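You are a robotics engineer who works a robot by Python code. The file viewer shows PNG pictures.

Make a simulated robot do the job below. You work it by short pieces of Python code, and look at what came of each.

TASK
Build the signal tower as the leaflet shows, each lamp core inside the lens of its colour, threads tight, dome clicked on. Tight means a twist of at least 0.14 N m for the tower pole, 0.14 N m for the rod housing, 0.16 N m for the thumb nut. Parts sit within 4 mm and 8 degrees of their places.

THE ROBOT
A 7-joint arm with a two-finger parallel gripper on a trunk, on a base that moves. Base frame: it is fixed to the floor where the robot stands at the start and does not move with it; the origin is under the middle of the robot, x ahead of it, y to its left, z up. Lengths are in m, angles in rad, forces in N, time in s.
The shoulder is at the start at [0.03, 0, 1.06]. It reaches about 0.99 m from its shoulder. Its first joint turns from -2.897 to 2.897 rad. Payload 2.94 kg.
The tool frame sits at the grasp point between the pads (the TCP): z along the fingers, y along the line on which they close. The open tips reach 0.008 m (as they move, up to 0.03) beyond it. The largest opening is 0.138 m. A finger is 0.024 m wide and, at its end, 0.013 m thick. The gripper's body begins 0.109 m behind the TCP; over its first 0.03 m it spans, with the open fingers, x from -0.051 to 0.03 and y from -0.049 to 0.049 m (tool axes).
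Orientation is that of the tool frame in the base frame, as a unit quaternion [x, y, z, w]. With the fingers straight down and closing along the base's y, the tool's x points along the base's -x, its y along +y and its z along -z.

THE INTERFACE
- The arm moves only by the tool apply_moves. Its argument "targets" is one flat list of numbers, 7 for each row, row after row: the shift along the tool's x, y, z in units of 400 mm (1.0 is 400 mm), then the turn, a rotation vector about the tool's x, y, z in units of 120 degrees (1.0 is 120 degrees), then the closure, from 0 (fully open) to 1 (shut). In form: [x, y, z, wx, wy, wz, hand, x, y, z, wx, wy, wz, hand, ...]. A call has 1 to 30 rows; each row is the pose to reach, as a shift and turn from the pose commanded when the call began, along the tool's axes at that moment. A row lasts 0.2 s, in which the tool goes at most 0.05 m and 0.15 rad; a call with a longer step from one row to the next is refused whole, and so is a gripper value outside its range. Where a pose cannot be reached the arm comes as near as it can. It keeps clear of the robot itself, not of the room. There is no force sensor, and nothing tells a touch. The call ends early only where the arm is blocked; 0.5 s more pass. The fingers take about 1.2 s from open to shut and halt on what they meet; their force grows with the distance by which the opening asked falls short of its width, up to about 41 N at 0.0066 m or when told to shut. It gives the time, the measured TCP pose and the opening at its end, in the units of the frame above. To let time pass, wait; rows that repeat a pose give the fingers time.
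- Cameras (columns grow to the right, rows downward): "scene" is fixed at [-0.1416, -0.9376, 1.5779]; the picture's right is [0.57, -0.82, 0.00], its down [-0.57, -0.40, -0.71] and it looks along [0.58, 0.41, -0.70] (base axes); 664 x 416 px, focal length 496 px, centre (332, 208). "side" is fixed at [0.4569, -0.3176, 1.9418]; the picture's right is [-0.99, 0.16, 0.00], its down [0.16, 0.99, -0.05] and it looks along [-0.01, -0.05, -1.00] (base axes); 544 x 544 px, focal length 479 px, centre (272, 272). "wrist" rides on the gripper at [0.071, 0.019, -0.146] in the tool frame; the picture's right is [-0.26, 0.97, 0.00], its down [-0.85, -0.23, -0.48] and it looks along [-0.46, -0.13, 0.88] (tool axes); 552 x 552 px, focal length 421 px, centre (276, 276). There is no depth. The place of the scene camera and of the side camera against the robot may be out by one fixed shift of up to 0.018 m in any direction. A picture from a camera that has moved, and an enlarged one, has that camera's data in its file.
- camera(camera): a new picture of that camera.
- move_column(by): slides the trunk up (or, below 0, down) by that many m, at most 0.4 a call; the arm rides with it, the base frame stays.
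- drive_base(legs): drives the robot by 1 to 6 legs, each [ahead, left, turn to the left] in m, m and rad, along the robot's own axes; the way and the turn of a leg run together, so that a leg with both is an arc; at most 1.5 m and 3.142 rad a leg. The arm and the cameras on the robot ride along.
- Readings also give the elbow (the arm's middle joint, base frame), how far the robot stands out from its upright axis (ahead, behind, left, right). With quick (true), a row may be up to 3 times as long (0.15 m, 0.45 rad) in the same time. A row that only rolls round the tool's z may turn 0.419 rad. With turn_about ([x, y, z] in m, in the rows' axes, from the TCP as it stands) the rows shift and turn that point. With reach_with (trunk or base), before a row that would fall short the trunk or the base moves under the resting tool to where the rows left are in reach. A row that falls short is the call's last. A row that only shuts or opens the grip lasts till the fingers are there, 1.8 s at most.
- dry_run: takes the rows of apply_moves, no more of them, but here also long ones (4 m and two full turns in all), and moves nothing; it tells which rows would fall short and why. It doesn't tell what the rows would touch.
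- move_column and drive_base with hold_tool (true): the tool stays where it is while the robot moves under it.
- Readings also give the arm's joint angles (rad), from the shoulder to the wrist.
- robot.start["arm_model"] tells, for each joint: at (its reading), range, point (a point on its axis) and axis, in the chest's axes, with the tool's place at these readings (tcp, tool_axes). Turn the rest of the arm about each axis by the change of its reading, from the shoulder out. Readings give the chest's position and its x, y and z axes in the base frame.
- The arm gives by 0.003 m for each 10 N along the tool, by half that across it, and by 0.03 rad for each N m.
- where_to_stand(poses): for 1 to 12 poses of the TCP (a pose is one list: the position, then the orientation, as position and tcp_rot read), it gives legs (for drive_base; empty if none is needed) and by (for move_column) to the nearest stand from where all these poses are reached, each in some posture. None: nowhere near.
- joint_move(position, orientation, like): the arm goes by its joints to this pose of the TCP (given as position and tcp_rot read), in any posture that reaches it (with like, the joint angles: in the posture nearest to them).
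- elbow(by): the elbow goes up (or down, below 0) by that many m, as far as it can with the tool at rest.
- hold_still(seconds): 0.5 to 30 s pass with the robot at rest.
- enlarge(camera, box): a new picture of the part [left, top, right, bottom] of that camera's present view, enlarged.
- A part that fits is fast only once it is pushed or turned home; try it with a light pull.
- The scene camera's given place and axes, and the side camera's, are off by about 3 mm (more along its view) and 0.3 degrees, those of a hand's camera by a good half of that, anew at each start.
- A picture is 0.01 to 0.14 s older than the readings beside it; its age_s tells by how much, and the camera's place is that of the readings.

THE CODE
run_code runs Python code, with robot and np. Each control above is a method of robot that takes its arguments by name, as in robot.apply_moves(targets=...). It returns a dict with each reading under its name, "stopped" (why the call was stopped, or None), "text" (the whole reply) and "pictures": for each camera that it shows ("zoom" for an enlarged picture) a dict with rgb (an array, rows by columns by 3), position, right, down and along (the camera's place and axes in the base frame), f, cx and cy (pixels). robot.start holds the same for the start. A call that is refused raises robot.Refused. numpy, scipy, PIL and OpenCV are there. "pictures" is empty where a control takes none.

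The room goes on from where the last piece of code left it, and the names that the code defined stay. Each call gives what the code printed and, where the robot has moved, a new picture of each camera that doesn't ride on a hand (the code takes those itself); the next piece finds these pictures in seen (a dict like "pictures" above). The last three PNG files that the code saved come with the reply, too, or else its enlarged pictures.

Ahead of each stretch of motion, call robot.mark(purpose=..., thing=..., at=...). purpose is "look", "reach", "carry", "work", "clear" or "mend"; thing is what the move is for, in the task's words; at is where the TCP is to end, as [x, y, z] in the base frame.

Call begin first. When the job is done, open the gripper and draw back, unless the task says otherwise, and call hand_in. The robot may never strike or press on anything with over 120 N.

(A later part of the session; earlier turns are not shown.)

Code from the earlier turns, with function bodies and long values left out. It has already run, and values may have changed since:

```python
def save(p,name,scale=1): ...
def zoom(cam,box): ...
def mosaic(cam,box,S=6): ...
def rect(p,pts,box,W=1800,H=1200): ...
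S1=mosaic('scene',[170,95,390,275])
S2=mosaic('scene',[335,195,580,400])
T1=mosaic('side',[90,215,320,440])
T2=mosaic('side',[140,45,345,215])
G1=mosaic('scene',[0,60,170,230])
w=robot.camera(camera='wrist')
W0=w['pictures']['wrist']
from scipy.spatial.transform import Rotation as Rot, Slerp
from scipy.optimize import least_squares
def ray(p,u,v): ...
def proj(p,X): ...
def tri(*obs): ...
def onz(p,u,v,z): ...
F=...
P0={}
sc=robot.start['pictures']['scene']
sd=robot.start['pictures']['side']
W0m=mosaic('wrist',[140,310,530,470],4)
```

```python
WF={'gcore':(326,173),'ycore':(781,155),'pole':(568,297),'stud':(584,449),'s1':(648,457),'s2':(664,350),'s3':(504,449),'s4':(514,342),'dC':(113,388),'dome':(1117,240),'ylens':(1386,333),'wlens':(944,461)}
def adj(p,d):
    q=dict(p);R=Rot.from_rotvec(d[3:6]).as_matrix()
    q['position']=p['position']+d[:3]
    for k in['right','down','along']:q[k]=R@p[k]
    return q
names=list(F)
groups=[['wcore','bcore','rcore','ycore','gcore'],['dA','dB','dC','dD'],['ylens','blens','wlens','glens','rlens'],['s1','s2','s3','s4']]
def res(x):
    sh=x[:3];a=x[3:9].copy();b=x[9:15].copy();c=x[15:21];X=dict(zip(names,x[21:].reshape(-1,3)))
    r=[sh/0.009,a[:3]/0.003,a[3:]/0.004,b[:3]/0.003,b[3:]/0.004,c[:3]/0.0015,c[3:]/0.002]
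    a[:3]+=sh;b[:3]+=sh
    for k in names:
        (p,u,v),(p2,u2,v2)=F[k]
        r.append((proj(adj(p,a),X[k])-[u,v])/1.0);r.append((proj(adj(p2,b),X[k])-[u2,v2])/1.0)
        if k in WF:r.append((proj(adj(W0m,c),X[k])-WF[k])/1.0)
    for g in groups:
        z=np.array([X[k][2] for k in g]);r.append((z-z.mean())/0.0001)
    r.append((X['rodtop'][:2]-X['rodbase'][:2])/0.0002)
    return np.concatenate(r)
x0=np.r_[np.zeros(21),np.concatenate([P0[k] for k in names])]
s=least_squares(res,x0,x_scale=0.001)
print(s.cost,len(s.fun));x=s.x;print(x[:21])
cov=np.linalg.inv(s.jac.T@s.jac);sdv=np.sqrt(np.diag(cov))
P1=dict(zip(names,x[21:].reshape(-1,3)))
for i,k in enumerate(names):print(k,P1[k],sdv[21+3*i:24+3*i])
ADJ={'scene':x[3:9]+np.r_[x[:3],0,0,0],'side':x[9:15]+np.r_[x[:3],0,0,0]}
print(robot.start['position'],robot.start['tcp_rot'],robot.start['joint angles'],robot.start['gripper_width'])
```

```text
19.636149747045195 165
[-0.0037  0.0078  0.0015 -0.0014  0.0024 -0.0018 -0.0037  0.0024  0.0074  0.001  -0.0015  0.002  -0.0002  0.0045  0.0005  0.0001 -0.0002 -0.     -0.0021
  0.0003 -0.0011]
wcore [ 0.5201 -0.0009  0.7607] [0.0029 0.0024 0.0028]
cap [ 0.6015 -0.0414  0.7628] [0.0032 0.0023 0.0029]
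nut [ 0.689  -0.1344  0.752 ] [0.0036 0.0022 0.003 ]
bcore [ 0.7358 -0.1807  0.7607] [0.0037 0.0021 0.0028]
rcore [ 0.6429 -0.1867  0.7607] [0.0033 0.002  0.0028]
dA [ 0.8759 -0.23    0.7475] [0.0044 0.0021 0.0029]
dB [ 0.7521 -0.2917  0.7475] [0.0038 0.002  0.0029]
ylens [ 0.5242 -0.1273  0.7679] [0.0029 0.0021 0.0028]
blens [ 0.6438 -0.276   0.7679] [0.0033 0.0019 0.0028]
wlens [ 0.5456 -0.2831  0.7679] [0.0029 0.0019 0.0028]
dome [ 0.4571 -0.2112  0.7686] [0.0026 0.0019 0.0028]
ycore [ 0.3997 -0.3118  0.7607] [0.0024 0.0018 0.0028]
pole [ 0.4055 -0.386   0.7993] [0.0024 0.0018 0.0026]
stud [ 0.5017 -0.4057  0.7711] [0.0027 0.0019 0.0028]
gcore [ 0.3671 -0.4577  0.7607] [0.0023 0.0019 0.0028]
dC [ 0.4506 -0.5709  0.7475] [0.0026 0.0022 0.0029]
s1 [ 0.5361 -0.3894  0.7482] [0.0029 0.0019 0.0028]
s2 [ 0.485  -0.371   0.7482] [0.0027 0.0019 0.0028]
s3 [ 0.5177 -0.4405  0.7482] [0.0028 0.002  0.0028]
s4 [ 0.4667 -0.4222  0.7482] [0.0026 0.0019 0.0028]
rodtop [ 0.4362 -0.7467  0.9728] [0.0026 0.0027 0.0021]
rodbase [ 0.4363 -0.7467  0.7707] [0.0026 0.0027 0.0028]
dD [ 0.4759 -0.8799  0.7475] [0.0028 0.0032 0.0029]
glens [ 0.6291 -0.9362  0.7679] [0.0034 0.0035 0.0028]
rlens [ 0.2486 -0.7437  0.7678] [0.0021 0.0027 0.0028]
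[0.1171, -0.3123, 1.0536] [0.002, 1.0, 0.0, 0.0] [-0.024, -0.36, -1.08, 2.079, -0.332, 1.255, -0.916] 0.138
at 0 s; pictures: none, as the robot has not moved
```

```python
AM=robot.start['arm_model'];q0=np.array(AM['at']);PT=np.array(AM['point']);AX=np.array(AM['axis']);AX/=np.linalg.norm(AX,axis=1)[:,None];RNG=np.array(AM['range'])
R00=Rot.from_matrix(np.array(AM['tool_axes']).T).as_matrix();T00=np.array(AM['tcp'])
def fk(q):
    R=np.eye(3);t=np.zeros(3);pts=[]
    for i in range(7):
        pts.append(R@PT[i]+t)
        Ri=Rot.from_rotvec(AX[i]*(q[i]-q0[i])).as_matrix()
        t=t+R@(PT[i]-Ri@PT[i]);R=R@Ri
    return R@T00+t,R@R00,np.array(pts)
def Rtool(az,tilt):
    # az: azimuth in which the fingers point (outward); camera underneath
    R=np.array([[-1,0,0],[0,1,0],[0,0,-1.]])
    return Rot.from_euler('z',az).as_matrix()@Rot.from_euler('y',-tilt).as_matrix()@R
def ik(p,R,qi,chest,head):
    Rc=Rot.from_euler('z',head).as_matrix();pc=Rc.T@(p-chest);Rr=Rc.T@R
    def f(q):
        t,Rq,_=fk(q);return np.r_[(t-pc)*100,Rot.from_matrix(Rr.T@Rq).as_rotvec()*30,(q-qi)*0.05]
    s=least_squares(f,np.clip(qi,RNG[:,0]+1e-3,RNG[:,1]-1e-3),bounds=(RNG[:,0],RNG[:,1]))
    return s.x,np.linalg.norm(s.fun[:3])/100
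D=np.pi/180
print(Rtool(0,30*D))
c1=tri((adj(sc,ADJ['scene']),163,134),(adj(sd,ADJ['side']),275,473))[0]
c2=onz(adj(sd,ADJ['side']),346,77,0.738);print(c1,c2)
tt=(c1-c2)[:2];tt/=np.linalg.norm(tt);nn=np.array([tt[1],-tt[0]]);HEAD=np.arctan2(nn[1],nn[0]);print(nn,HEAD,c1[:2]@nn)
for k in names:print(k,np.array([P1[k][:2]@nn,P1[k][:2]@tt]))
base=nn*0.09+tt*-0.30;print(base)
ch=np.r_[base,1.06];shd=base+nn*0.03
for k,tilt,dz in [('pole',0,0),('rodtop',0,0),('wcore',30,0),('gcore',30,0),('ycore',30,0),('dA',45,0),('dB',30,0),('dD',30,0),('glens',45,0),('rlens',30,0),('stud',30,.1),('stud',30,.31),('stud',45,.31),('stud',0,.32)]:
    d=P1[k][:2]-shd;az=np.arctan2(d[1],d[0]);R=Rtool(az,tilt*D);p=P1[k]+[0,0,dz]-R[:,2]*0.018
    q,e=ik(p,R,np.array([HEAD-az,0.5,0,1.5,0,1,0]),ch,HEAD);print(k,tilt,round(az/D),round(np.linalg.norm(d),3),q,round(e,4))
```

```text
[[-0.866  0.     0.5  ]
 [ 0.     1.     0.   ]
 [-0.5    0.    -0.866]]
[0.5121 0.1255 0.7366] [ 0.1714 -0.8338  0.738 ]
[ 0.9423 -0.3347] -0.3413003207735945 0.4405989004087374
wcore [0.4904 0.1732]
cap [0.5806 0.1623]
nut [0.6942 0.104 ]
bcore [0.7539 0.076 ]
rcore [0.6683 0.0393]
dA [0.9023 0.0764]
dB [ 0.8063 -0.0231]
ylens [0.5366 0.0555]
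blens [ 0.6991 -0.0445]
wlens [ 0.6089 -0.0842]
dome [ 0.5014 -0.046 ]
ycore [ 0.481 -0.16 ]
pole [ 0.5113 -0.228 ]
stud [ 0.6086 -0.2144]
gcore [ 0.4991 -0.3085]
dC [ 0.6156 -0.3871]
s1 [ 0.6355 -0.1875]
s2 [ 0.5812 -0.1873]
s3 [ 0.6353 -0.2418]
s4 [ 0.5811 -0.2417]
rodtop [ 0.661  -0.5576]
rodbase [ 0.661  -0.5576]
dD [ 0.7429 -0.6698]
glens [ 0.9062 -0.6716]
rlens [ 0.4832 -0.6176]
[-0.0156 -0.3128]
pole 0 -9 0.398 [-0.1819  0.446   0.      2.1467  0.      0.5491  0.0002] 0.0
rodtop 0 -45 0.599 [ 0.4443  0.6767 -0.0001  1.1529 -0.      1.3122  0.0001] 0.0
wcore 30 32 0.601 [-0.9068  0.7252 -0.0001  1.9376  0.0001 -0.0446  0.0001] 0.0
gcore 30 -21 0.379 [ 1.2904  1.7408  1.4466  2.5656 -2.2277  1.5151  1.2961] 0.0187
ycore 30 2 0.387 [ 0.8765  1.5966  1.3966  2.5656 -2.2149  1.3922  1.3893] 0.0136
dA 45 6 0.868 [-0.4485  1.2987 -0.0001  0.8782  0.      0.1795  0.0001] 0.0
dB 30 2 0.74 [-0.3836  1.0119 -0.0001  1.3441 -0.      0.2621  0.0001] 0.0
dD 30 -50 0.724 [ 0.5357  0.9766 -0.0001  1.4219  0.      0.2197  0.0001] 0.0
glens 45 -45 0.87 [ 0.4415  1.2621 -0.0001  0.8907  0.      0.2035  0.0001] 0.0
rlens 30 -61 0.482 [ 1.6697  0.9879  1.0937  2.3405 -2.1197  0.7758  1.6856] 0.0
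stud 30 -10 0.496 [-0.1739  0.2771 -0.0003  2.2872  0.      0.0539  0.0002] 0.0
stud 30 -10 0.496 [-0.1734 -0.0646  0.0001  1.9892 -0.0001  0.6936  0.0003] 0.0
stud 45 -10 0.496 [-0.1732 -0.1895  0.0003  2.248  -0.0002  0.2979  0.0004] 0.0
stud 0 -10 0.496 [-0.1735  0.3165 -0.      1.3812 -0.      1.4441  0.0001] 0.0
at 0 s; pictures: none, as the robot has not moved
```

```python
LOG=[]
ST={}
def upd(r):
    ST['r']=r;ST['p']=np.array(r['position']);ST['R']=Rot.from_quat(r['tcp_rot']).as_matrix();ST['q']=np.array(r['joint angles']);ST['w']=r['gripper_width']
    return r
upd(robot.start)
th=HEAD;d=base-np.array([0,0.]);v=Rot.from_euler('z',-th/2).as_matrix()[:2,:2]@d/np.sinc(th/2/np.pi);print(v,th)
Rb=Rot.from_euler('z',th).as_matrix();at=np.r_[base,0]+Rb@ST['p']
robot.mark(purpose="reach",thing="tower pole",at=[float(a) for a in at])
r=upd(robot.drive_base(legs=[[float(v[0]),float(v[1]),float(th)]]));print(r['text'])
print(robot.dry_run(targets=[0,0,0,0,0,0,0]))
```

```text
[ 0.0379 -0.3124] -0.3413003207735945
time: 3.8
position: [-0.0079, -0.6452, 1.0523]
tcp_rot: [0.17, 0.985, 0.0, 0.0]
gripper_width: 0.138
joint angles: [-0.068, -0.391, -1.1, 2.079, -0.361, 1.269, -0.883]
elbow: [-0.1134, -0.3171, 1.3988]
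trunk travel left (down, up): [-0.28, 0.173]
robot x, y, heading: [-0.0138, -0.312, -0.339]
stands out: [0.283, 0.283, 0.283, 0.405]
chest position: [-0.0145, -0.3126, 1.0617]
chest axes: [[0.9437, -0.3308, 0.0001], [0.3308, 0.9437, -0.0001], [-0.0001, 0.0001, 1.0]]
{'stopped': None, 'text': 'every row is in reach', 'every row is in reach': '', 'pictures': {}}
at 4 s; pictures: scene, side
```

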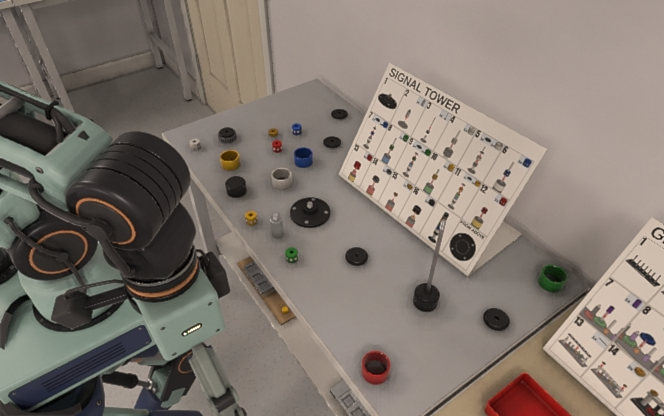

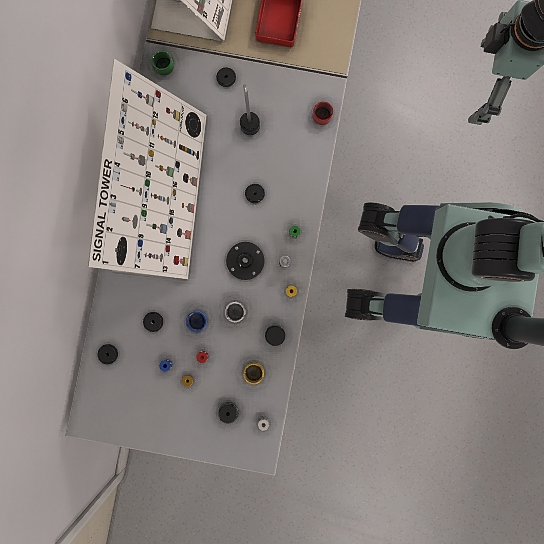

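```python
def Rs(s): return Rtool(s[3],s[4])
CMD=dict(s=np.r_[ST['p'],-0.3395,0.,0.138]);CMD['p']=CMD['s'][:3].copy();CMD['R']=Rs(CMD['s'])
def row(p,R,w):
    dp=CMD['R'].T@(p-CMD['p']);dr=Rot.from_matrix(CMD['R'].T@R).as_rotvec()
    return list(dp/0.4)+list(dr/(120*D))+[float(np.clip(1-w/0.138,0,1))]
def plan(wps,v=0.045,om=0.14,blend=0.04,ease=2.0,vs=None,wv=0.03):
    """wps: list of states [x,y,z,az,tilt,w]; vs: per-leg step (m/row). Returns sampled states."""
    W=[CMD['s'].copy()]+[np.array(w,float) for w in wps];n=len(W)-1
    vs=vs or [v]*n
    dur=[max(np.linalg.norm(W[i+1][:3]-W[i][:3])/vs[i],np.hypot(*(W[i+1][3:5]-W[i][3:5]))/om,abs(W[i+1][5]-W[i][5])/wv,1e-3) for i in range(n)]
    T=np.r_[0,np.cumsum(dur)];W=np.array(W)
    bl=blend if np.ndim(blend) else [blend]*(n-1)
    def at(t):
        s=np.array([np.interp(t,T,W[:,k]) for k in range(6)])
        for i in range(1,n):
            l0=np.linalg.norm(W[i,:3]-W[i-1,:3]);l1=np.linalg.norm(W[i+1,:3]-W[i,:3])
            a=dur[i-1]*min(.5,bl[i-1]/max(l0,1e-6));b=dur[i]*min(.5,bl[i-1]/max(l1,1e-6))
            if a>0 and b>0 and T[i]-a<t<T[i]+b:
                A=W[i]+(W[i-1]-W[i])*a/dur[i-1];B=W[i]+(W[i+1]-W[i])*b/dur[i]
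                u=.5*(t-T[i]+a)/a if t<T[i] else .5+.5*(t-T[i])/b
                u=(t-T[i]+a)/(a+b) if .5<a/b<2 else u
                s=(1-u)**2*A+2*u*(1-u)*W[i]+u*u*B
        return s
    tot=T[-1];e=min(ease,tot);N=int(np.ceil(tot+e-1e-6))
    for extra in range(30):
        M=N+extra;ts=np.arange(1,M+1)/M*(tot+e)
        def prog(t):
            if e==0:return t
            if t<e:return t*t/(2*e)
            if t>tot:return tot-(tot+e-t)**2/(2*e)
            return t-e/2
        S=np.array([at(prog(t)) for t in ts]);S[-1]=W[-1]
        dS=np.diff(np.vstack([W[0],S]),axis=0)
        if np.linalg.norm(dS[:,:3],axis=1).max()<0.0495 and np.hypot(dS[:,3],dS[:,4]).max()<0.1485:break
    return S
def rows(S): return [float(x) for s in S for x in row(s[:3],Rs(s),s[5])]
def dry(S):
    S=np.array(S)
    if len(S)>30:S=S[np.unique(np.linspace(0,len(S)-1,30).round().astype(int))]
    return robot.dry_run(targets=rows(S))['text']
def setcmd(s): CMD['s']=np.array(s,float);CMD['p']=CMD['s'][:3].copy();CMD['R']=Rs(s)
def azt(R):
    az=np.arctan2(-R[0,1],R[1,1]);return az,np.arctan2(R[0,2]*np.cos(az)+R[1,2]*np.sin(az),-R[2,2])
def show():
    e=Rot.from_matrix(ST['R']@CMD['R'].T).as_rotvec()
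    print('t',ST['r']['time'],'p',ST['p'],'dp(mm)',((ST['p']-CMD['p'])*1e3).round(1),'dr(mrad)',(e*1e3).round(1),'az',round(CMD['s'][3]/D,1),'w',ST['w'],'q',ST['q'],'chest z',ST['r']['chest position'][2])
def run(S,quiet=False,**kw):
    S=np.array(S);k=int(np.ceil(len(S)/30))
    for part in np.array_split(S,k):
        r=upd(robot.apply_moves(targets=rows(part),**kw));setcmd(part[-1])
        LOG.append((CMD['s'].copy(),ST['p'].copy(),ST['R'].copy(),ST['q'].copy(),ST['w']))
        if r['stopped']:
            print('STOPPED',r['text']);raise RuntimeError('stopped')
    if not quiet:show()
    return r
def mark(purpose,thing,s): robot.mark(purpose=purpose,thing=thing,at=[round(float(a),4) for a in s[:3]])
ZT=0.738
pole=P1['pole'];stud=P1['stud']
for az in [120,135,150,165,180]:
    pre=np.r_[pole[:2],ZT+0.022+0.03+0.06,az*D,0,0.05]
    mid=np.r_[0.27,-0.56,1.0,(az*.55-19.5*.45)*D,0,0.09]
    S=plan([mid,pre],blend=0.2);print(az,len(S),dry(S))
w=robot.camera(camera='wrist')['pictures']['wrist'];print({k:v for k,v in w.items() if k!='rgb'})
R_=Rot.from_quat(robot.start['tcp_rot']).as_matrix()
print(R_.T@(W0['position']-robot.start['position']),R_.T@W0['right'],R_.T@W0['down'],R_.T@W0['along'])
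R_=ST['R'];print(R_.T@(w['position']-ST['p']),R_.T@w['right'],R_.T@w['down'],R_.T@w['along'])
```

```text
120 20 every row is in reach
135 22 every row is in reach
150 24 every row is in reach
165 26 would fall short: row 25, 26 (row 25: joint 3, 7 at its end (1 is at the shoulder); short by 0.003 m and 0.541 rad; another posture of the arm reaches the last pose; with reach_with the robot looks for a place from which the rows are in reach)
180 28 would fall short: row 25, 26, 27, 28 (row 25: joint 3, 7 at its end (1 is at the shoulder); short by 0.004 m and 0.349 rad; another posture of the arm reaches the last pose; with reach_with the robot looks for a place from which the rows are in reach)
{'position': array([-0.0684, -0.6052,  1.1989]), 'right': array([0.5698, 0.8218, 0.001 ]), 'down': array([ 0.7224, -0.5015,  0.4761]), 'along': array([ 0.3918, -0.2706, -0.8794]), 'f': 420.6, 'cx': 276.0, 'cy': 276.0, 'age_s': 0.041}
[ 0.0714  0.0181 -0.1463] [-0.2617  0.9652 -0.0014] [-0.8489 -0.2308 -0.4754] [-0.4592 -0.1233  0.8797]
[ 0.0704  0.0174 -0.1466] [-0.2614  0.9653 -0.001 ] [-0.8487 -0.2303 -0.4761] [-0.4598 -0.1236  0.8794]
at 4 s; pictures: scene, side
```

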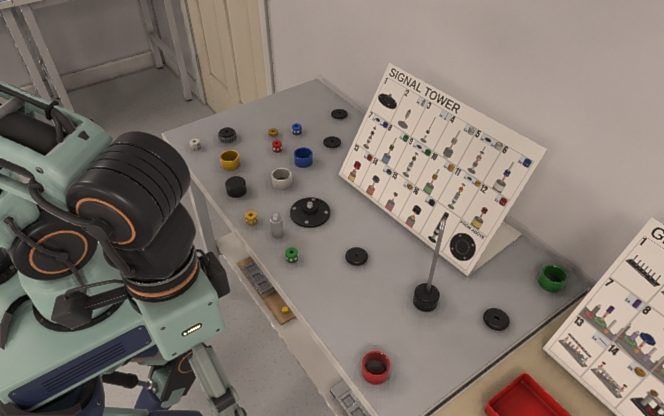

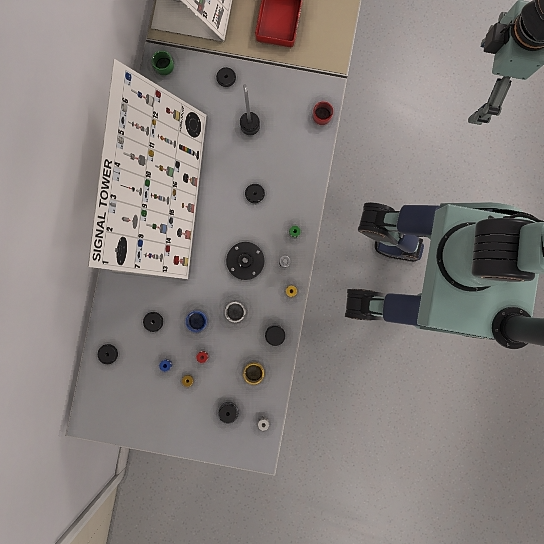

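```python
az=115
pre=np.r_[pole[:2],ZT+0.022+0.03+0.06,az*D,0,0.05]
mid=np.r_[0.27,-0.56,1.0,(az*.55-19.5*.45)*D,0,0.09]
mark("reach","tower pole",pre)
run(plan([mid,pre],blend=0.2))
PICS=[]
def wpic():
    w=robot.camera(camera='wrist')['pictures']['wrist'];w['cmd']=CMD['s'].copy();w['p']=ST['p'].copy();w['R']=ST['R'].copy();w['q']=ST['q'].copy();PICS.append(w);return w
w=wpic();save(w,'a.png',2)
R_=ST['R'];print(R_.T@(w['position']-ST['p']),CMD['R'].T@(w['position']-CMD['p']),CMD['R'].T@w['right'],CMD['R'].T@w['down'],CMD['R'].T@w['along'])
print(ST['r']['text'])
```

```text
t 8.5 p [ 0.4064 -0.3854  0.8511] dp(mm) [0.9 0.6 1.1] dr(mrad) [ 2.3 -3.8 -1.6] az 115.0 w 0.0499 q [-0.705  0.438 -0.614  2.135  0.403  0.679 -2.527] chest z 1.0619
[ 0.0719  0.021  -0.1462] [ 0.0718  0.0207 -0.1472] [-0.2621  0.965   0.0039] [-0.8488 -0.2286 -0.4767] [-0.4591 -0.1282  0.8791]
time: 8.5
position: [0.4064, -0.3854, 0.8511]
tcp_rot: [0.843, -0.538, 0.001, -0.002]
gripper_width: 0.0499
joint angles: [-0.705, 0.438, -0.614, 2.135, 0.403, 0.679, -2.527]
elbow: [0.1871, -0.2744, 1.3754]
joints allow a turn about the tool's z of: [6.283, -1.745]
trunk travel left (down, up): [-0.28, 0.173]
robot x, y, heading: [-0.0138, -0.3119, -0.339]
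stands out: [0.477, 0.283, 0.283, 0.283]
chest position: [-0.0144, -0.3126, 1.0619]
chest axes: [[0.9438, -0.3307, 0.0001], [0.3307, 0.9438, 0.0], [0.0, 0.0, 1.0]]
at 9 s; pictures: scene, side, a.png
```

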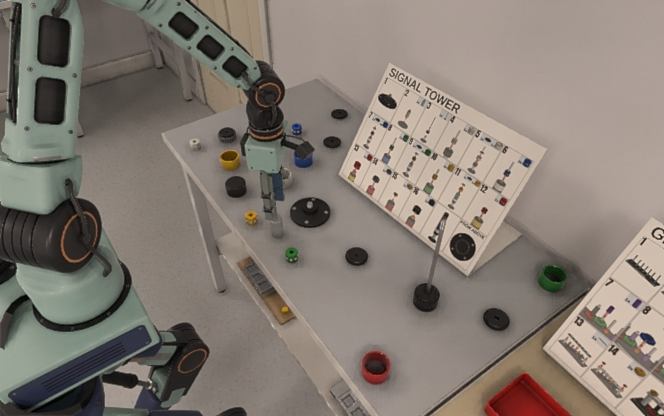

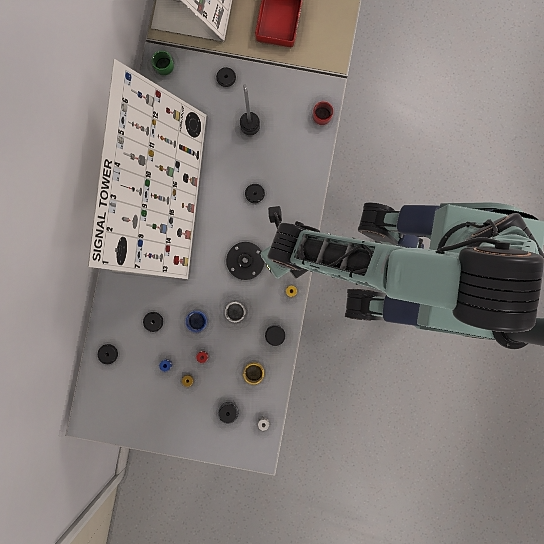

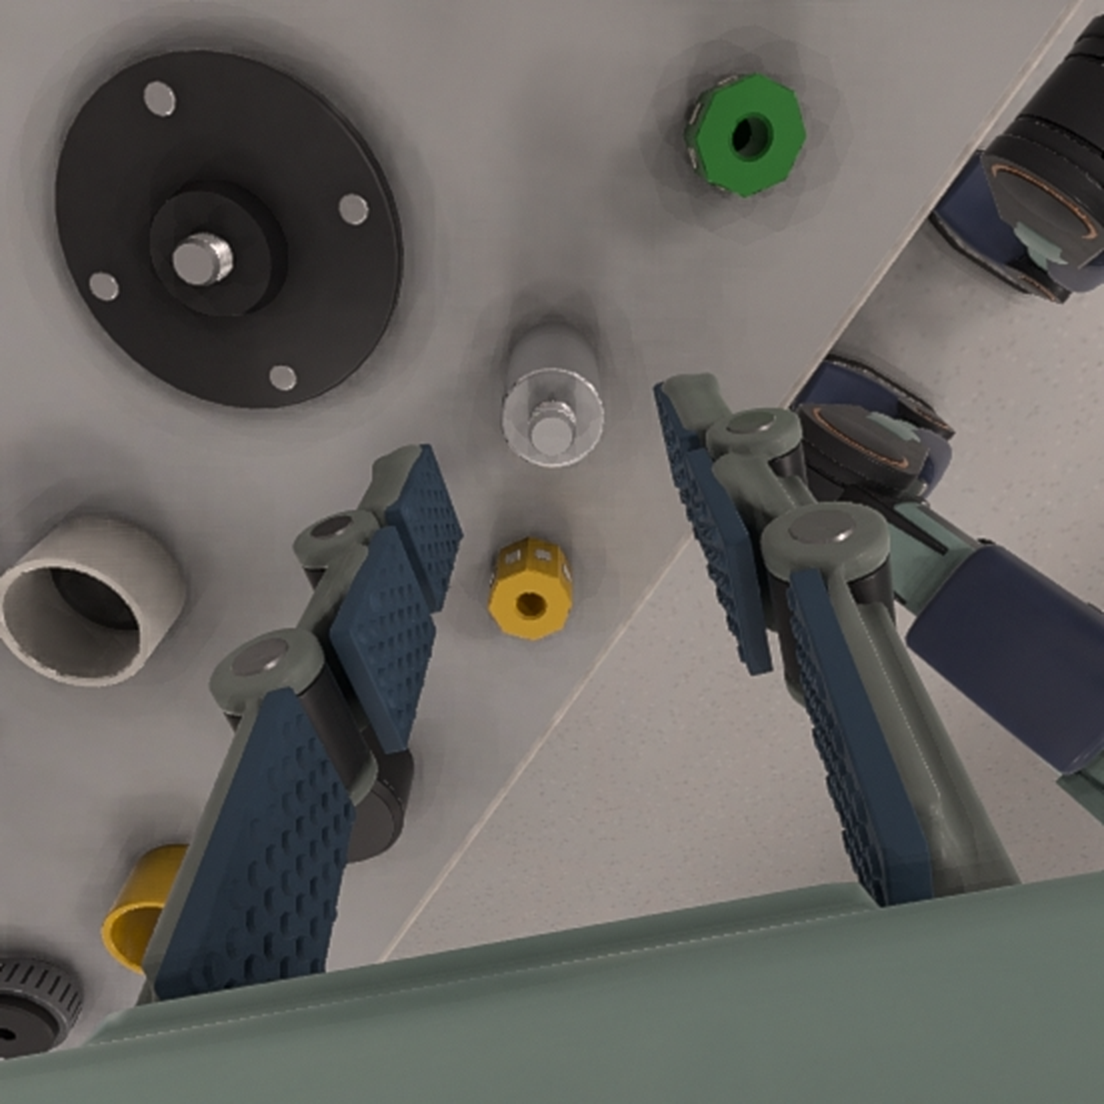

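```python
def wmos(box,S=4):
    m=mosaic('wrist',box,S);m['cmd']=CMD['s'].copy();m['p']=ST['p'].copy();m['R']=ST['R'].copy();m['q']=ST['q'].copy();return m
W1=wmos([0,10,420,360],4);save(W1,'a.png');print(W1['position'],w['position'])
Z=mosaic('scene',[235,160,340,250]);save(Z,'b.png',2)
for i in range(3):
    r=robot.camera(camera='wrist');print(r['pictures']['wrist']['position'],r['pictures']['wrist']['along'],r.keys())
```

```text
[ 0.4171 -0.4598  0.9972] [ 0.4171 -0.4598  0.9972]
[ 0.4171 -0.4598  0.9972] [-0.0778  0.4703 -0.8791] dict_keys(['stopped', 'text', 'taken', 'pictures'])
[ 0.4171 -0.4598  0.9972] [-0.0778  0.4703 -0.8791] dict_keys(['stopped', 'text', 'taken', 'pictures'])
[ 0.4171 -0.4598  0.9972] [-0.0778  0.4703 -0.8791] dict_keys(['stopped', 'text', 'taken', 'pictures'])
at 9 s; pictures: a.png, b.png
```

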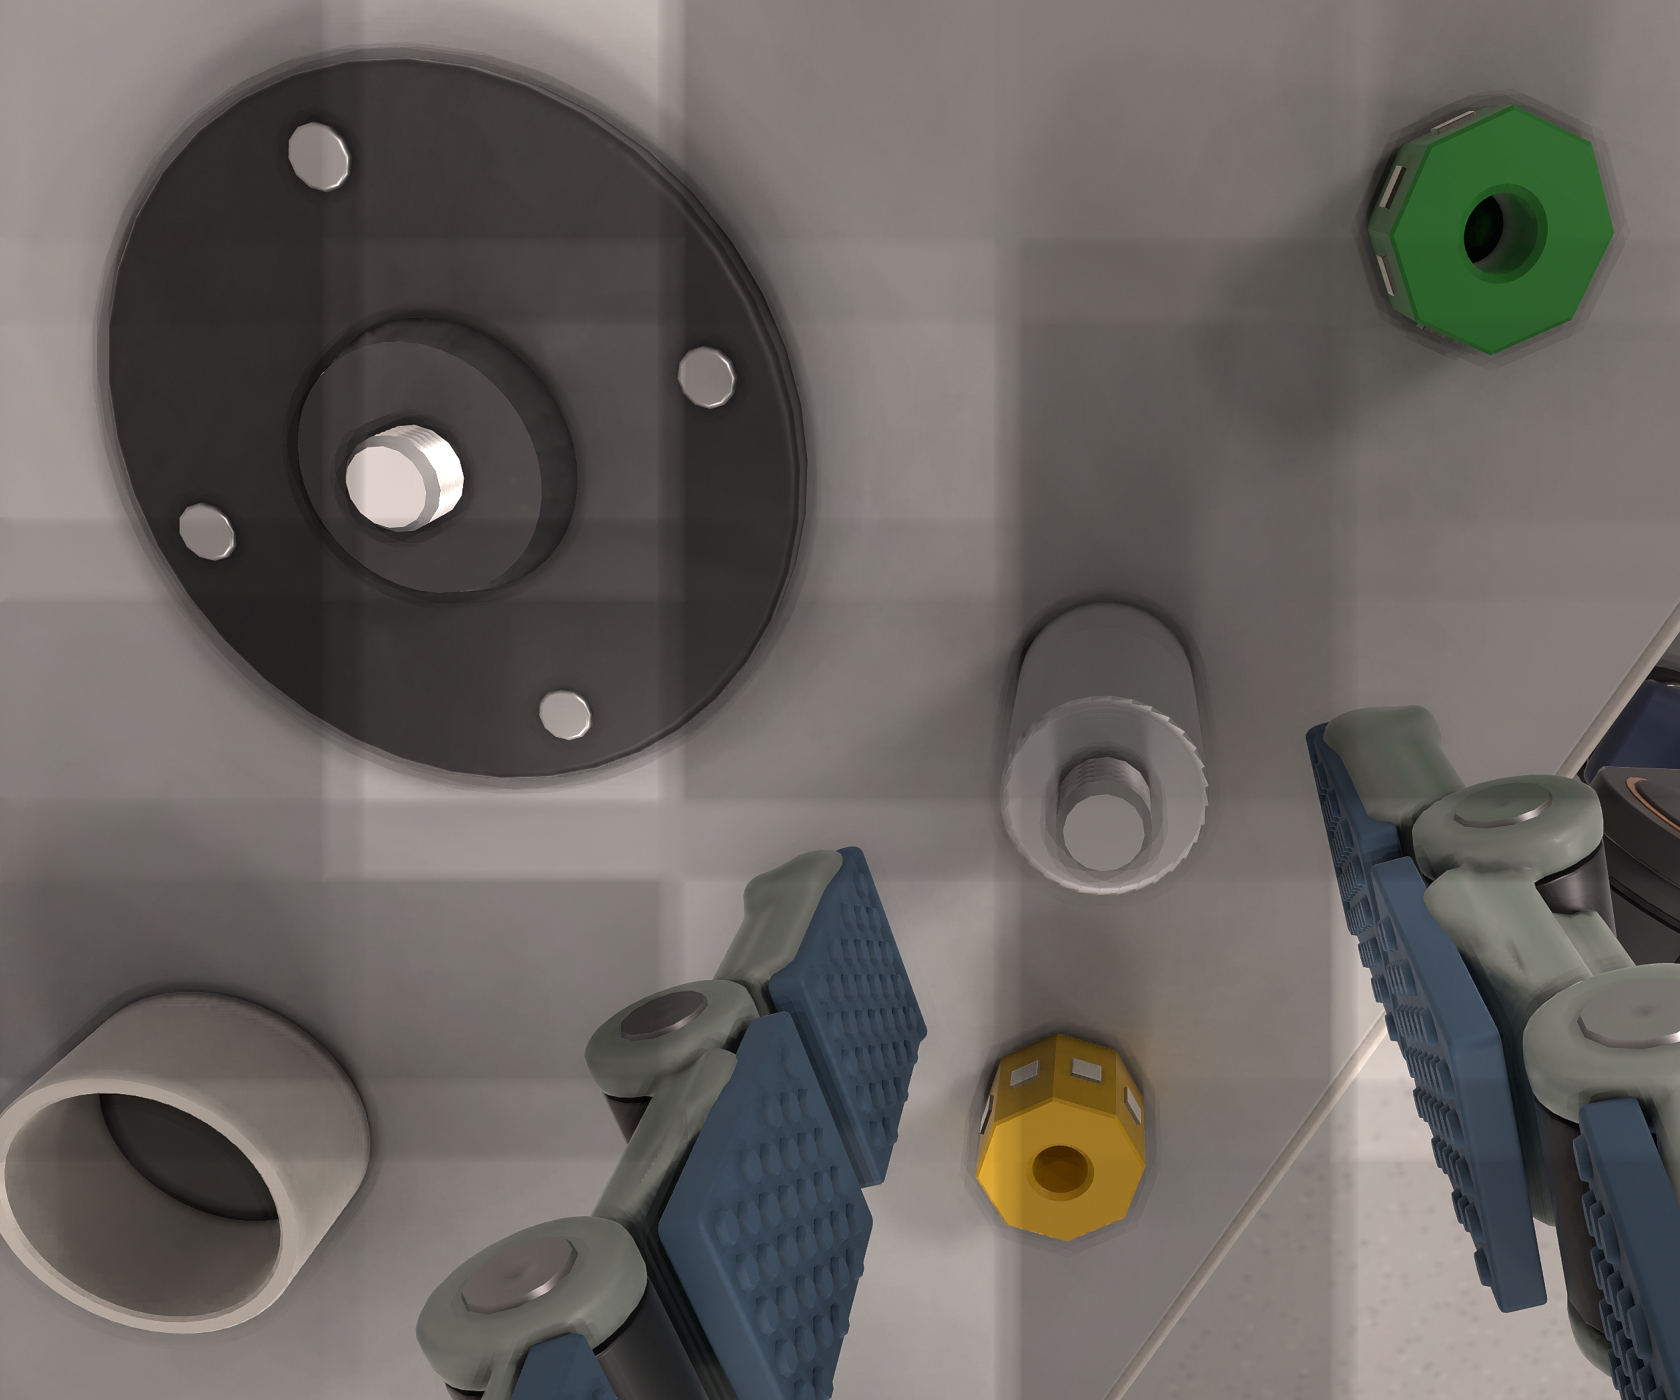

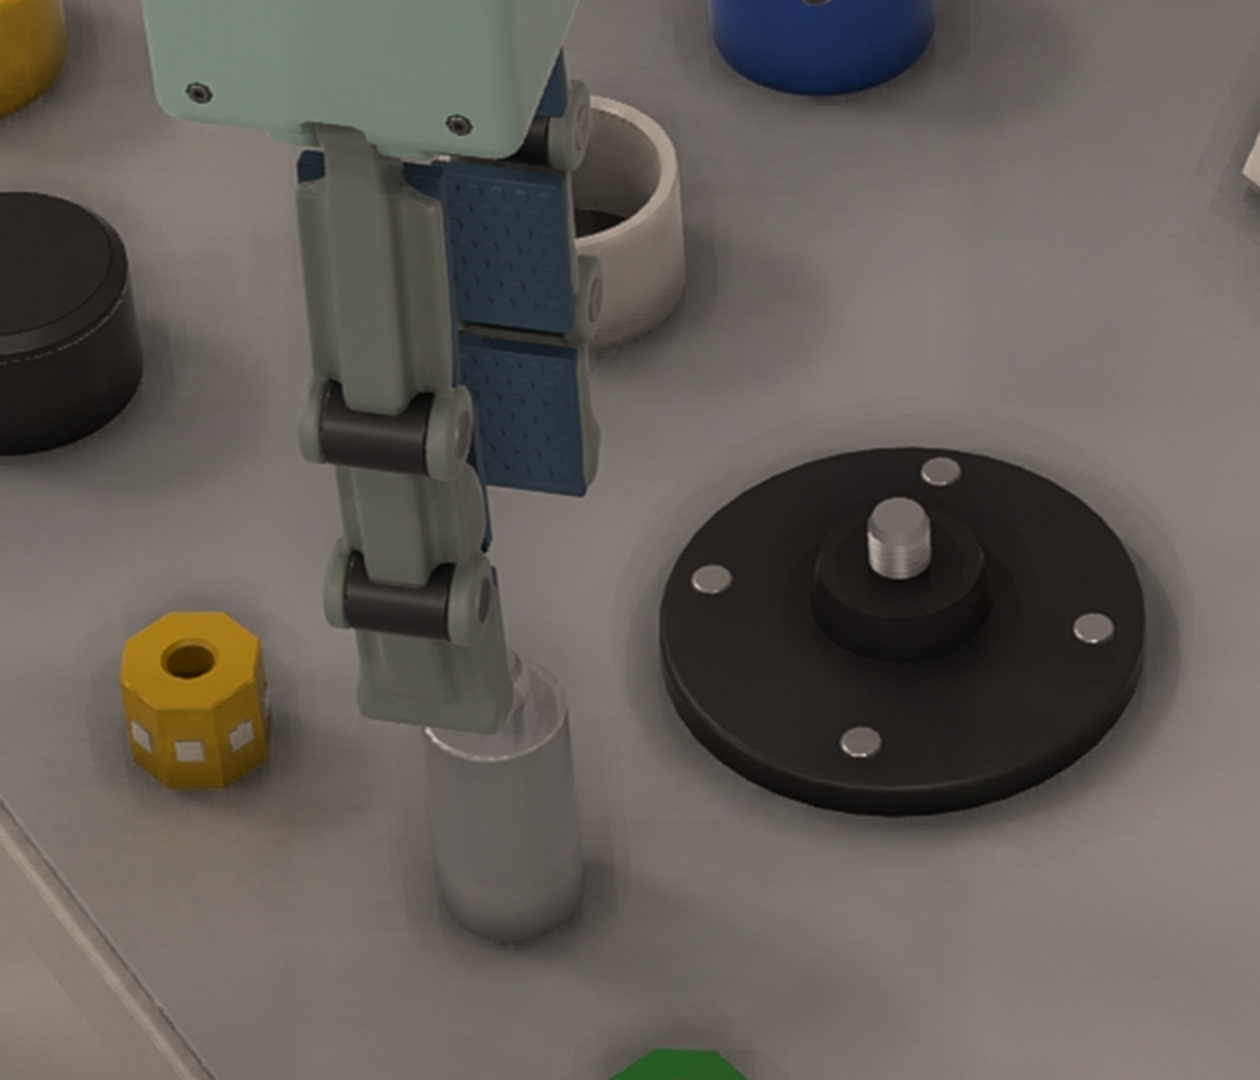

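```python
HE_t=np.array([0.0711,0.019,-0.1463]);HE_R=Rot.from_matrix(np.array([[-0.2617,0.9652,0],[-0.8488,-0.2302,-0.476],[-0.4594,-0.1246,0.8795]]).T).as_matrix()
def camfrom(p,R,pic,he=None):
    he=np.zeros(6) if he is None else he
    Rc=R@Rot.from_rotvec(he[3:]).as_matrix()@HE_R
    q=dict(pic);q['position']=p+R@(HE_t+he[:3]);q['right'],q['down'],q['along']=Rc.T;return q
def toolfrom(pic):
    R=Rot.from_matrix(np.array([pic['right'],pic['down'],pic['along']]).T@HE_R.T).as_matrix();return pic['position']-R@HE_t,R
def toolest(pic):
    p,R=toolfrom(pic);Rm=Rot.from_matrix([R,pic['R']]).mean().as_matrix()
    return (pic['position']-Rm@HE_t+pic['p'])/2,Rm
W0m['p']=np.array(robot.start['position']);W0m['R']=Rot.from_quat(robot.start['tcp_rot']).as_matrix()
VIEWS=[(W0m,WF),(W1,{'s3':(318,156),'s4':(706,377),'s1':(206,531),'s2':(564,714),'stud':(386,487),'pole':(1103,831),'gcore':(1502,232),'ycore':(1060,1169),'wlens':(144,1206)})]
FING=[(W1,(0.012,-0.025),(861,849)),(W1,(-0.012,-0.025),(928,1034)),(W1,(0.012,0.025),(1306,732))]
def ba(verbose=True):
    global P1,ADJ,HE,POSES
    nv=len(VIEWS);est=[toolest(v[0]) for v in VIEWS];o=22+6*nv
    def res(x):
        sh=x[:3];a=x[3:9].copy();b=x[9:15].copy();he=x[15:21];X=dict(zip(names,x[o:].reshape(-1,3)))
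        r=[sh/0.009,a[:3]/0.003,a[3:]/0.004,b[:3]/0.003,b[3:]/0.004,he[:3]/0.0015,he[3:]/0.002,[(x[21]-0.029)/0.002]]
        a[:3]+=sh;b[:3]+=sh
        cs={id(p):adj(p,a) for p in(S1,S2)};cs.update({id(p):adj(p,b) for p in(T1,T2)})
        for k in names:
            for p,u,v in F[k]:r.append((proj(cs[id(p)],X[k])-[u,v])/1.0)
        for i,(pic,ft) in enumerate(VIEWS):
            d=x[22+6*i:28+6*i];r+= [d[:3]/0.0006,d[3:]/0.0015]
            c=camfrom(est[i][0]+d[:3],Rot.from_rotvec(d[3:]).as_matrix()@est[i][1],pic,he)
            for k in ft:r.append((proj(c,X[k])-ft[k])/1.2)
        for pic,xy,uv in FING:
            r.append((proj(camfrom(np.zeros(3),np.eye(3),pic,he),np.r_[xy,x[21]])-uv)/6)
        for g in groups:
            z=np.array([X[k][2] for k in g]);r.append((z-z.mean())/0.0001)
        r.append((X['rodtop'][:2]-X['rodbase'][:2])/0.0002)
        r.append(((X['s1']+X['s2']+X['s3']+X['s4'])[:2]/4-X['stud'][:2])/0.00005)
        return np.concatenate(r)
    s=least_squares(res,np.r_[np.zeros(21),0.029,np.zeros(6*nv),np.concatenate([P1[k] for k in names])],x_scale=0.001);x=s.x
    sdv=np.sqrt(np.diag(np.linalg.inv(s.jac.T@s.jac)))
    P1=dict(zip(names,x[o:].reshape(-1,3)));HE=x[15:21];ADJ={'scene':x[3:9]+np.r_[x[:3],0,0,0],'side':x[9:15]+np.r_[x[:3],0,0,0]}
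    POSES=[(est[i][0]+x[22+6*i:25+6*i],Rot.from_rotvec(x[25+6*i:28+6*i]).as_matrix()@est[i][1]) for i in range(nv)]
    print('cost',s.cost,len(s.fun),'HE',HE,sdv[15:21],'tip',x[21],sdv[21]);print(x[22:o].reshape(-1,6))
    if verbose:
        for i,k in enumerate(names):print(k,P1[k],sdv[o+3*i:o+3+3*i])
ba()
ct=camfrom(np.zeros(3),np.eye(3),W1,HE)
def onplane(c,u,v,ax,val):
    o,d=ray(c,u,v);return o+d*(val-o[ax])/d[ax]
for uv in [(861,849),(928,1034),(885,1183),(790,990),(790,1013),(873,1220),(700,1240)]:print(uv,onplane(ct,*uv,1,-0.025))
print(onplane(ct,1306,732,1,0.025))
print(POSES[1][0]-CMD['p'],Rot.from_matrix(POSES[1][1]@CMD['R'].T).as_rotvec())
```

```text
cost 24.21418711835538 204 HE [-0.0005  0.      0.0001  0.0019 -0.0019  0.0006] [0.0006 0.0005 0.0013 0.0014 0.0014 0.0015] tip 0.02891098677636423 0.0015080317937762368
[[ 0.0001  0.0001  0.0001 -0.0005  0.0001 -0.0004]
 [-0.0001 -0.0001 -0.0001  0.0012 -0.0001  0.    ]]
wcore [ 0.5213 -0.0007  0.7622] [0.0011 0.0012 0.0015]
cap [ 0.6026 -0.0411  0.7643] [0.0012 0.0012 0.0018]
nut [ 0.69   -0.134   0.7535] [0.0013 0.0011 0.0018]
bcore [ 0.7368 -0.1803  0.7622] [0.0014 0.0011 0.0015]
rcore [ 0.644  -0.1863  0.7622] [0.0011 0.001  0.0015]
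dA [ 0.8768 -0.2297  0.7491] [0.0017 0.0012 0.0016]
dB [ 0.7531 -0.2913  0.7491] [0.0014 0.001  0.0016]
ylens [ 0.5253 -0.1271  0.7693] [0.0009 0.0009 0.0016]
blens [ 0.6449 -0.2755  0.7693] [0.0011 0.0009 0.0016]
wlens [ 0.5467 -0.2829  0.7693] [0.0009 0.0008 0.0016]
dome [ 0.4582 -0.2107  0.77  ] [0.0008 0.0008 0.0016]
ycore [ 0.4009 -0.3113  0.7622] [0.0006 0.0006 0.0015]
pole [ 0.4063 -0.3854  0.8012] [0.0006 0.0006 0.0015]
stud [ 0.5026 -0.4052  0.7733] [0.0008 0.0007 0.0016]
gcore [ 0.3682 -0.4573  0.7622] [0.0006 0.0007 0.0015]
dC [ 0.4517 -0.5702  0.7491] [0.0008 0.0009 0.0016]
s1 [ 0.5373 -0.3888  0.7497] [0.0008 0.0007 0.0016]
s2 [ 0.4863 -0.3704  0.7497] [0.0007 0.0007 0.0016]
s3 [ 0.519  -0.4399  0.7497] [0.0008 0.0007 0.0016]
s4 [ 0.4679 -0.4216  0.7497] [0.0007 0.0007 0.0016]
rodtop [ 0.4373 -0.7458  0.9743] [0.001  0.0012 0.0015]
rodbase [ 0.4373 -0.7459  0.7723] [0.001  0.0012 0.0017]
dD [ 0.4769 -0.879   0.7492] [0.0012 0.0016 0.0016]
glens [ 0.6302 -0.9354  0.7693] [0.0015 0.0018 0.0016]
rlens [ 0.2498 -0.7428  0.7692] [0.001  0.0012 0.0016]
(861, 849) [ 0.012  -0.025   0.0287]
(928, 1034) [-0.0119 -0.025   0.0287]
(885, 1183) [-0.0093 -0.025  -0.0076]
(790, 990) [ 0.015  -0.025  -0.0126]
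(790, 1013) [ 0.0138 -0.025  -0.015 ]
(873, 1220) [-0.0085 -0.025  -0.0151]
(700, 1240) [ 0.0146 -0.025  -0.0508]
[0.0144 0.025  0.0219]
[ 0.0001 -0.0003  0.0009] [ 0.0031 -0.0038 -0.001 ]
at 9 s; pictures: none, as the robot has not moved
```

```python
from scipy.ndimage import map_coordinates,gaussian_filter
def circ(c,r,n=72,R=np.eye(3),a0=0,a1=2*np.pi):
    a=np.linspace(a0,a1,n,endpoint=False);return c+(np.c_[np.cos(a),np.sin(a),0*a]*r)@R.T
def fitcirc(cam,pts,c0,r0,free='xyr',Rn=np.eye(3)):
    # pts: picture points on a circle with normal Rn[:,2]
    def un(x):
        c=np.array(c0,float);r=r0;i=0
        for ch in free:
            if ch=='r':r=x[i]
            else:c['xyz'.index(ch)]=x[i]
            i+=1
        return c,r
    rays=[ray(cam,*p) for p in pts];n=Rn[:,2]
    def f(x):
        c,r=un(x);return [np.linalg.norm(o+d*((c-o)@n)/(d@n)-c)-r for o,d in rays]
    s=least_squares(f,[r0 if ch=='r' else c0['xyz'.index(ch)] for ch in free],x_scale=1e-3);return (*un(s.x),np.abs(s.fun).max())
c1=camfrom(*POSES[1],W1,HE);ZT=0.7392
for z in [0.788,0.7892,0.7905]:print(fitcirc(c1,[(1003,800),(1105,895),(1210,797),(1105,697),(1032,727),(1178,868)],np.r_[P1['pole'][:2],z],0.013))
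print('stud top',fitcirc(c1,[(346,480),(378,446),(426,492),(394,528)],P1['stud'],0.004))
for z in [0.759,0.761,0.763]:print('boss',fitcirc(c1,[(298,440),(390,341),(540,480),(450,592),(490,378)],np.r_[P1['stud'][:2],z],0.015))
print('plate',fitcirc(c1,[(110,350),(400,60),(795,470),(530,775),(200,118),(690,712)],np.r_[P1['stud'][:2],0.747],0.048))
print('gcore',[np.linalg.norm(onz(c1,*uv,P1['gcore'][2])-P1['gcore']) for uv in [(1514,105),(1591,143),(1613,232),(1571,319),(1490,353),(1394,236)]], [np.degrees(np.arctan2(*(onz(c1,*uv,P1['gcore'][2])-P1['gcore'])[1::-1])) for uv in [(1514,105),(1591,143),(1613,232),(1571,319),(1490,353),(1394,236)]])
print('hole',fitcirc(c1,[(1465,237),(1505,193),(1538,230),(1500,273)],P1['gcore'],0.004),fitcirc(c1,[(1456,237),(1505,183),(1547,230),(1500,283)],P1['gcore'],0.004))
print('lens in',fitcirc(c1,[(5,1170),(100,1093),(280,1240),(185,1318)],P1['wlens'],0.02),'out',fitcirc(c1,[(95,1078),(300,1240),(190,1333),(240,1133)],P1['wlens'],0.025))
```

```text
(array([ 0.4057, -0.3848,  0.788 ]), np.float64(0.013505142206063447), np.float64(3.236251060504021e-05))
(array([ 0.4058, -0.3852,  0.7892]), np.float64(0.013427570605495962), np.float64(3.2177615733652853e-05))
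(array([ 0.4059, -0.3857,  0.7905]), np.float64(0.013343534635310393), np.float64(3.197605967697123e-05))
stud top (array([ 0.5027, -0.405 ,  0.7733]), np.float64(0.005028365315802378), np.float64(1.2404414405685696e-06))
boss (array([ 0.5035, -0.4046,  0.759 ]), np.float64(0.016215423072449373), np.float64(0.00015176196350718749))
boss (array([ 0.5027, -0.4051,  0.761 ]), np.float64(0.01607911178017752), np.float64(0.00015048720631268345))
boss (array([ 0.502 , -0.4055,  0.763 ]), np.float64(0.015942801827974865), np.float64(0.00014921049823030802))
plate (array([ 0.5027, -0.4056,  0.747 ]), np.float64(0.04767422664486262), np.float64(0.0006458751700665136))
gcore [np.float64(0.0138338926920805), np.float64(0.013846460847685357), np.float64(0.013876801326210525), np.float64(0.014062595818825576), np.float64(0.013949538886426168), np.float64(0.013415669914227261)] [np.float64(-79.9324976232018), np.float64(-125.20967168870591), np.float64(-170.0586856886114), np.float64(144.85885896537542), np.float64(100.03790888348276), np.float64(11.468950175137854)]
hole (array([ 0.3682, -0.4572,  0.7622]), np.float64(0.004510354621158428), np.float64(1.8553456751236805e-05)) (array([ 0.3682, -0.4572,  0.7622]), np.float64(0.005633633408150725), np.float64(1.5077023003410434e-05))
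lens in (array([ 0.5468, -0.2824,  0.7693]), np.float64(0.02172475587832581), np.float64(0.000126993276733961)) out (array([ 0.547 , -0.282 ,  0.7693]), np.float64(0.024751561270452808), np.float64(0.00019821075059526377))
at 9 s; pictures: none, as the robot has not moved
```

```python
def grip(w,quiet=False):
    s=CMD['s'].copy();s[5]=w;return run([s],quiet)
g=np.r_[0.4060,-0.3851,ZT+0.022+0.029-0.001,115*D,0,0.038]
mark("reach","tower pole",g)
run(plan([g],v=0.025))
grip(0.023)
W2=wmos([160,130,400,400],4);save(W2,'a.png')
Z=mosaic('scene',[235,170,340,260]);save(Z,'b.png',2)
```

```text
t 10.1 p [ 0.4079 -0.3854  0.7904] dp(mm) [ 1.9 -0.3  1.2] dr(mrad) [0.  0.  0.1] az 115.0 w 0.0385 q [-0.614  0.576 -0.511  2.145  0.541  0.548 -2.644] chest z 1.062
t 10.9 p [ 0.4078 -0.3853  0.7903] dp(mm) [ 1.8 -0.2  1.1] dr(mrad) [0.  0.  0.1] az 115.0 w 0.0267 q [-0.614  0.576 -0.51   2.145  0.543  0.546 -2.644] chest z 1.062
at 11 s; pictures: scene, side, a.png, b.png
```

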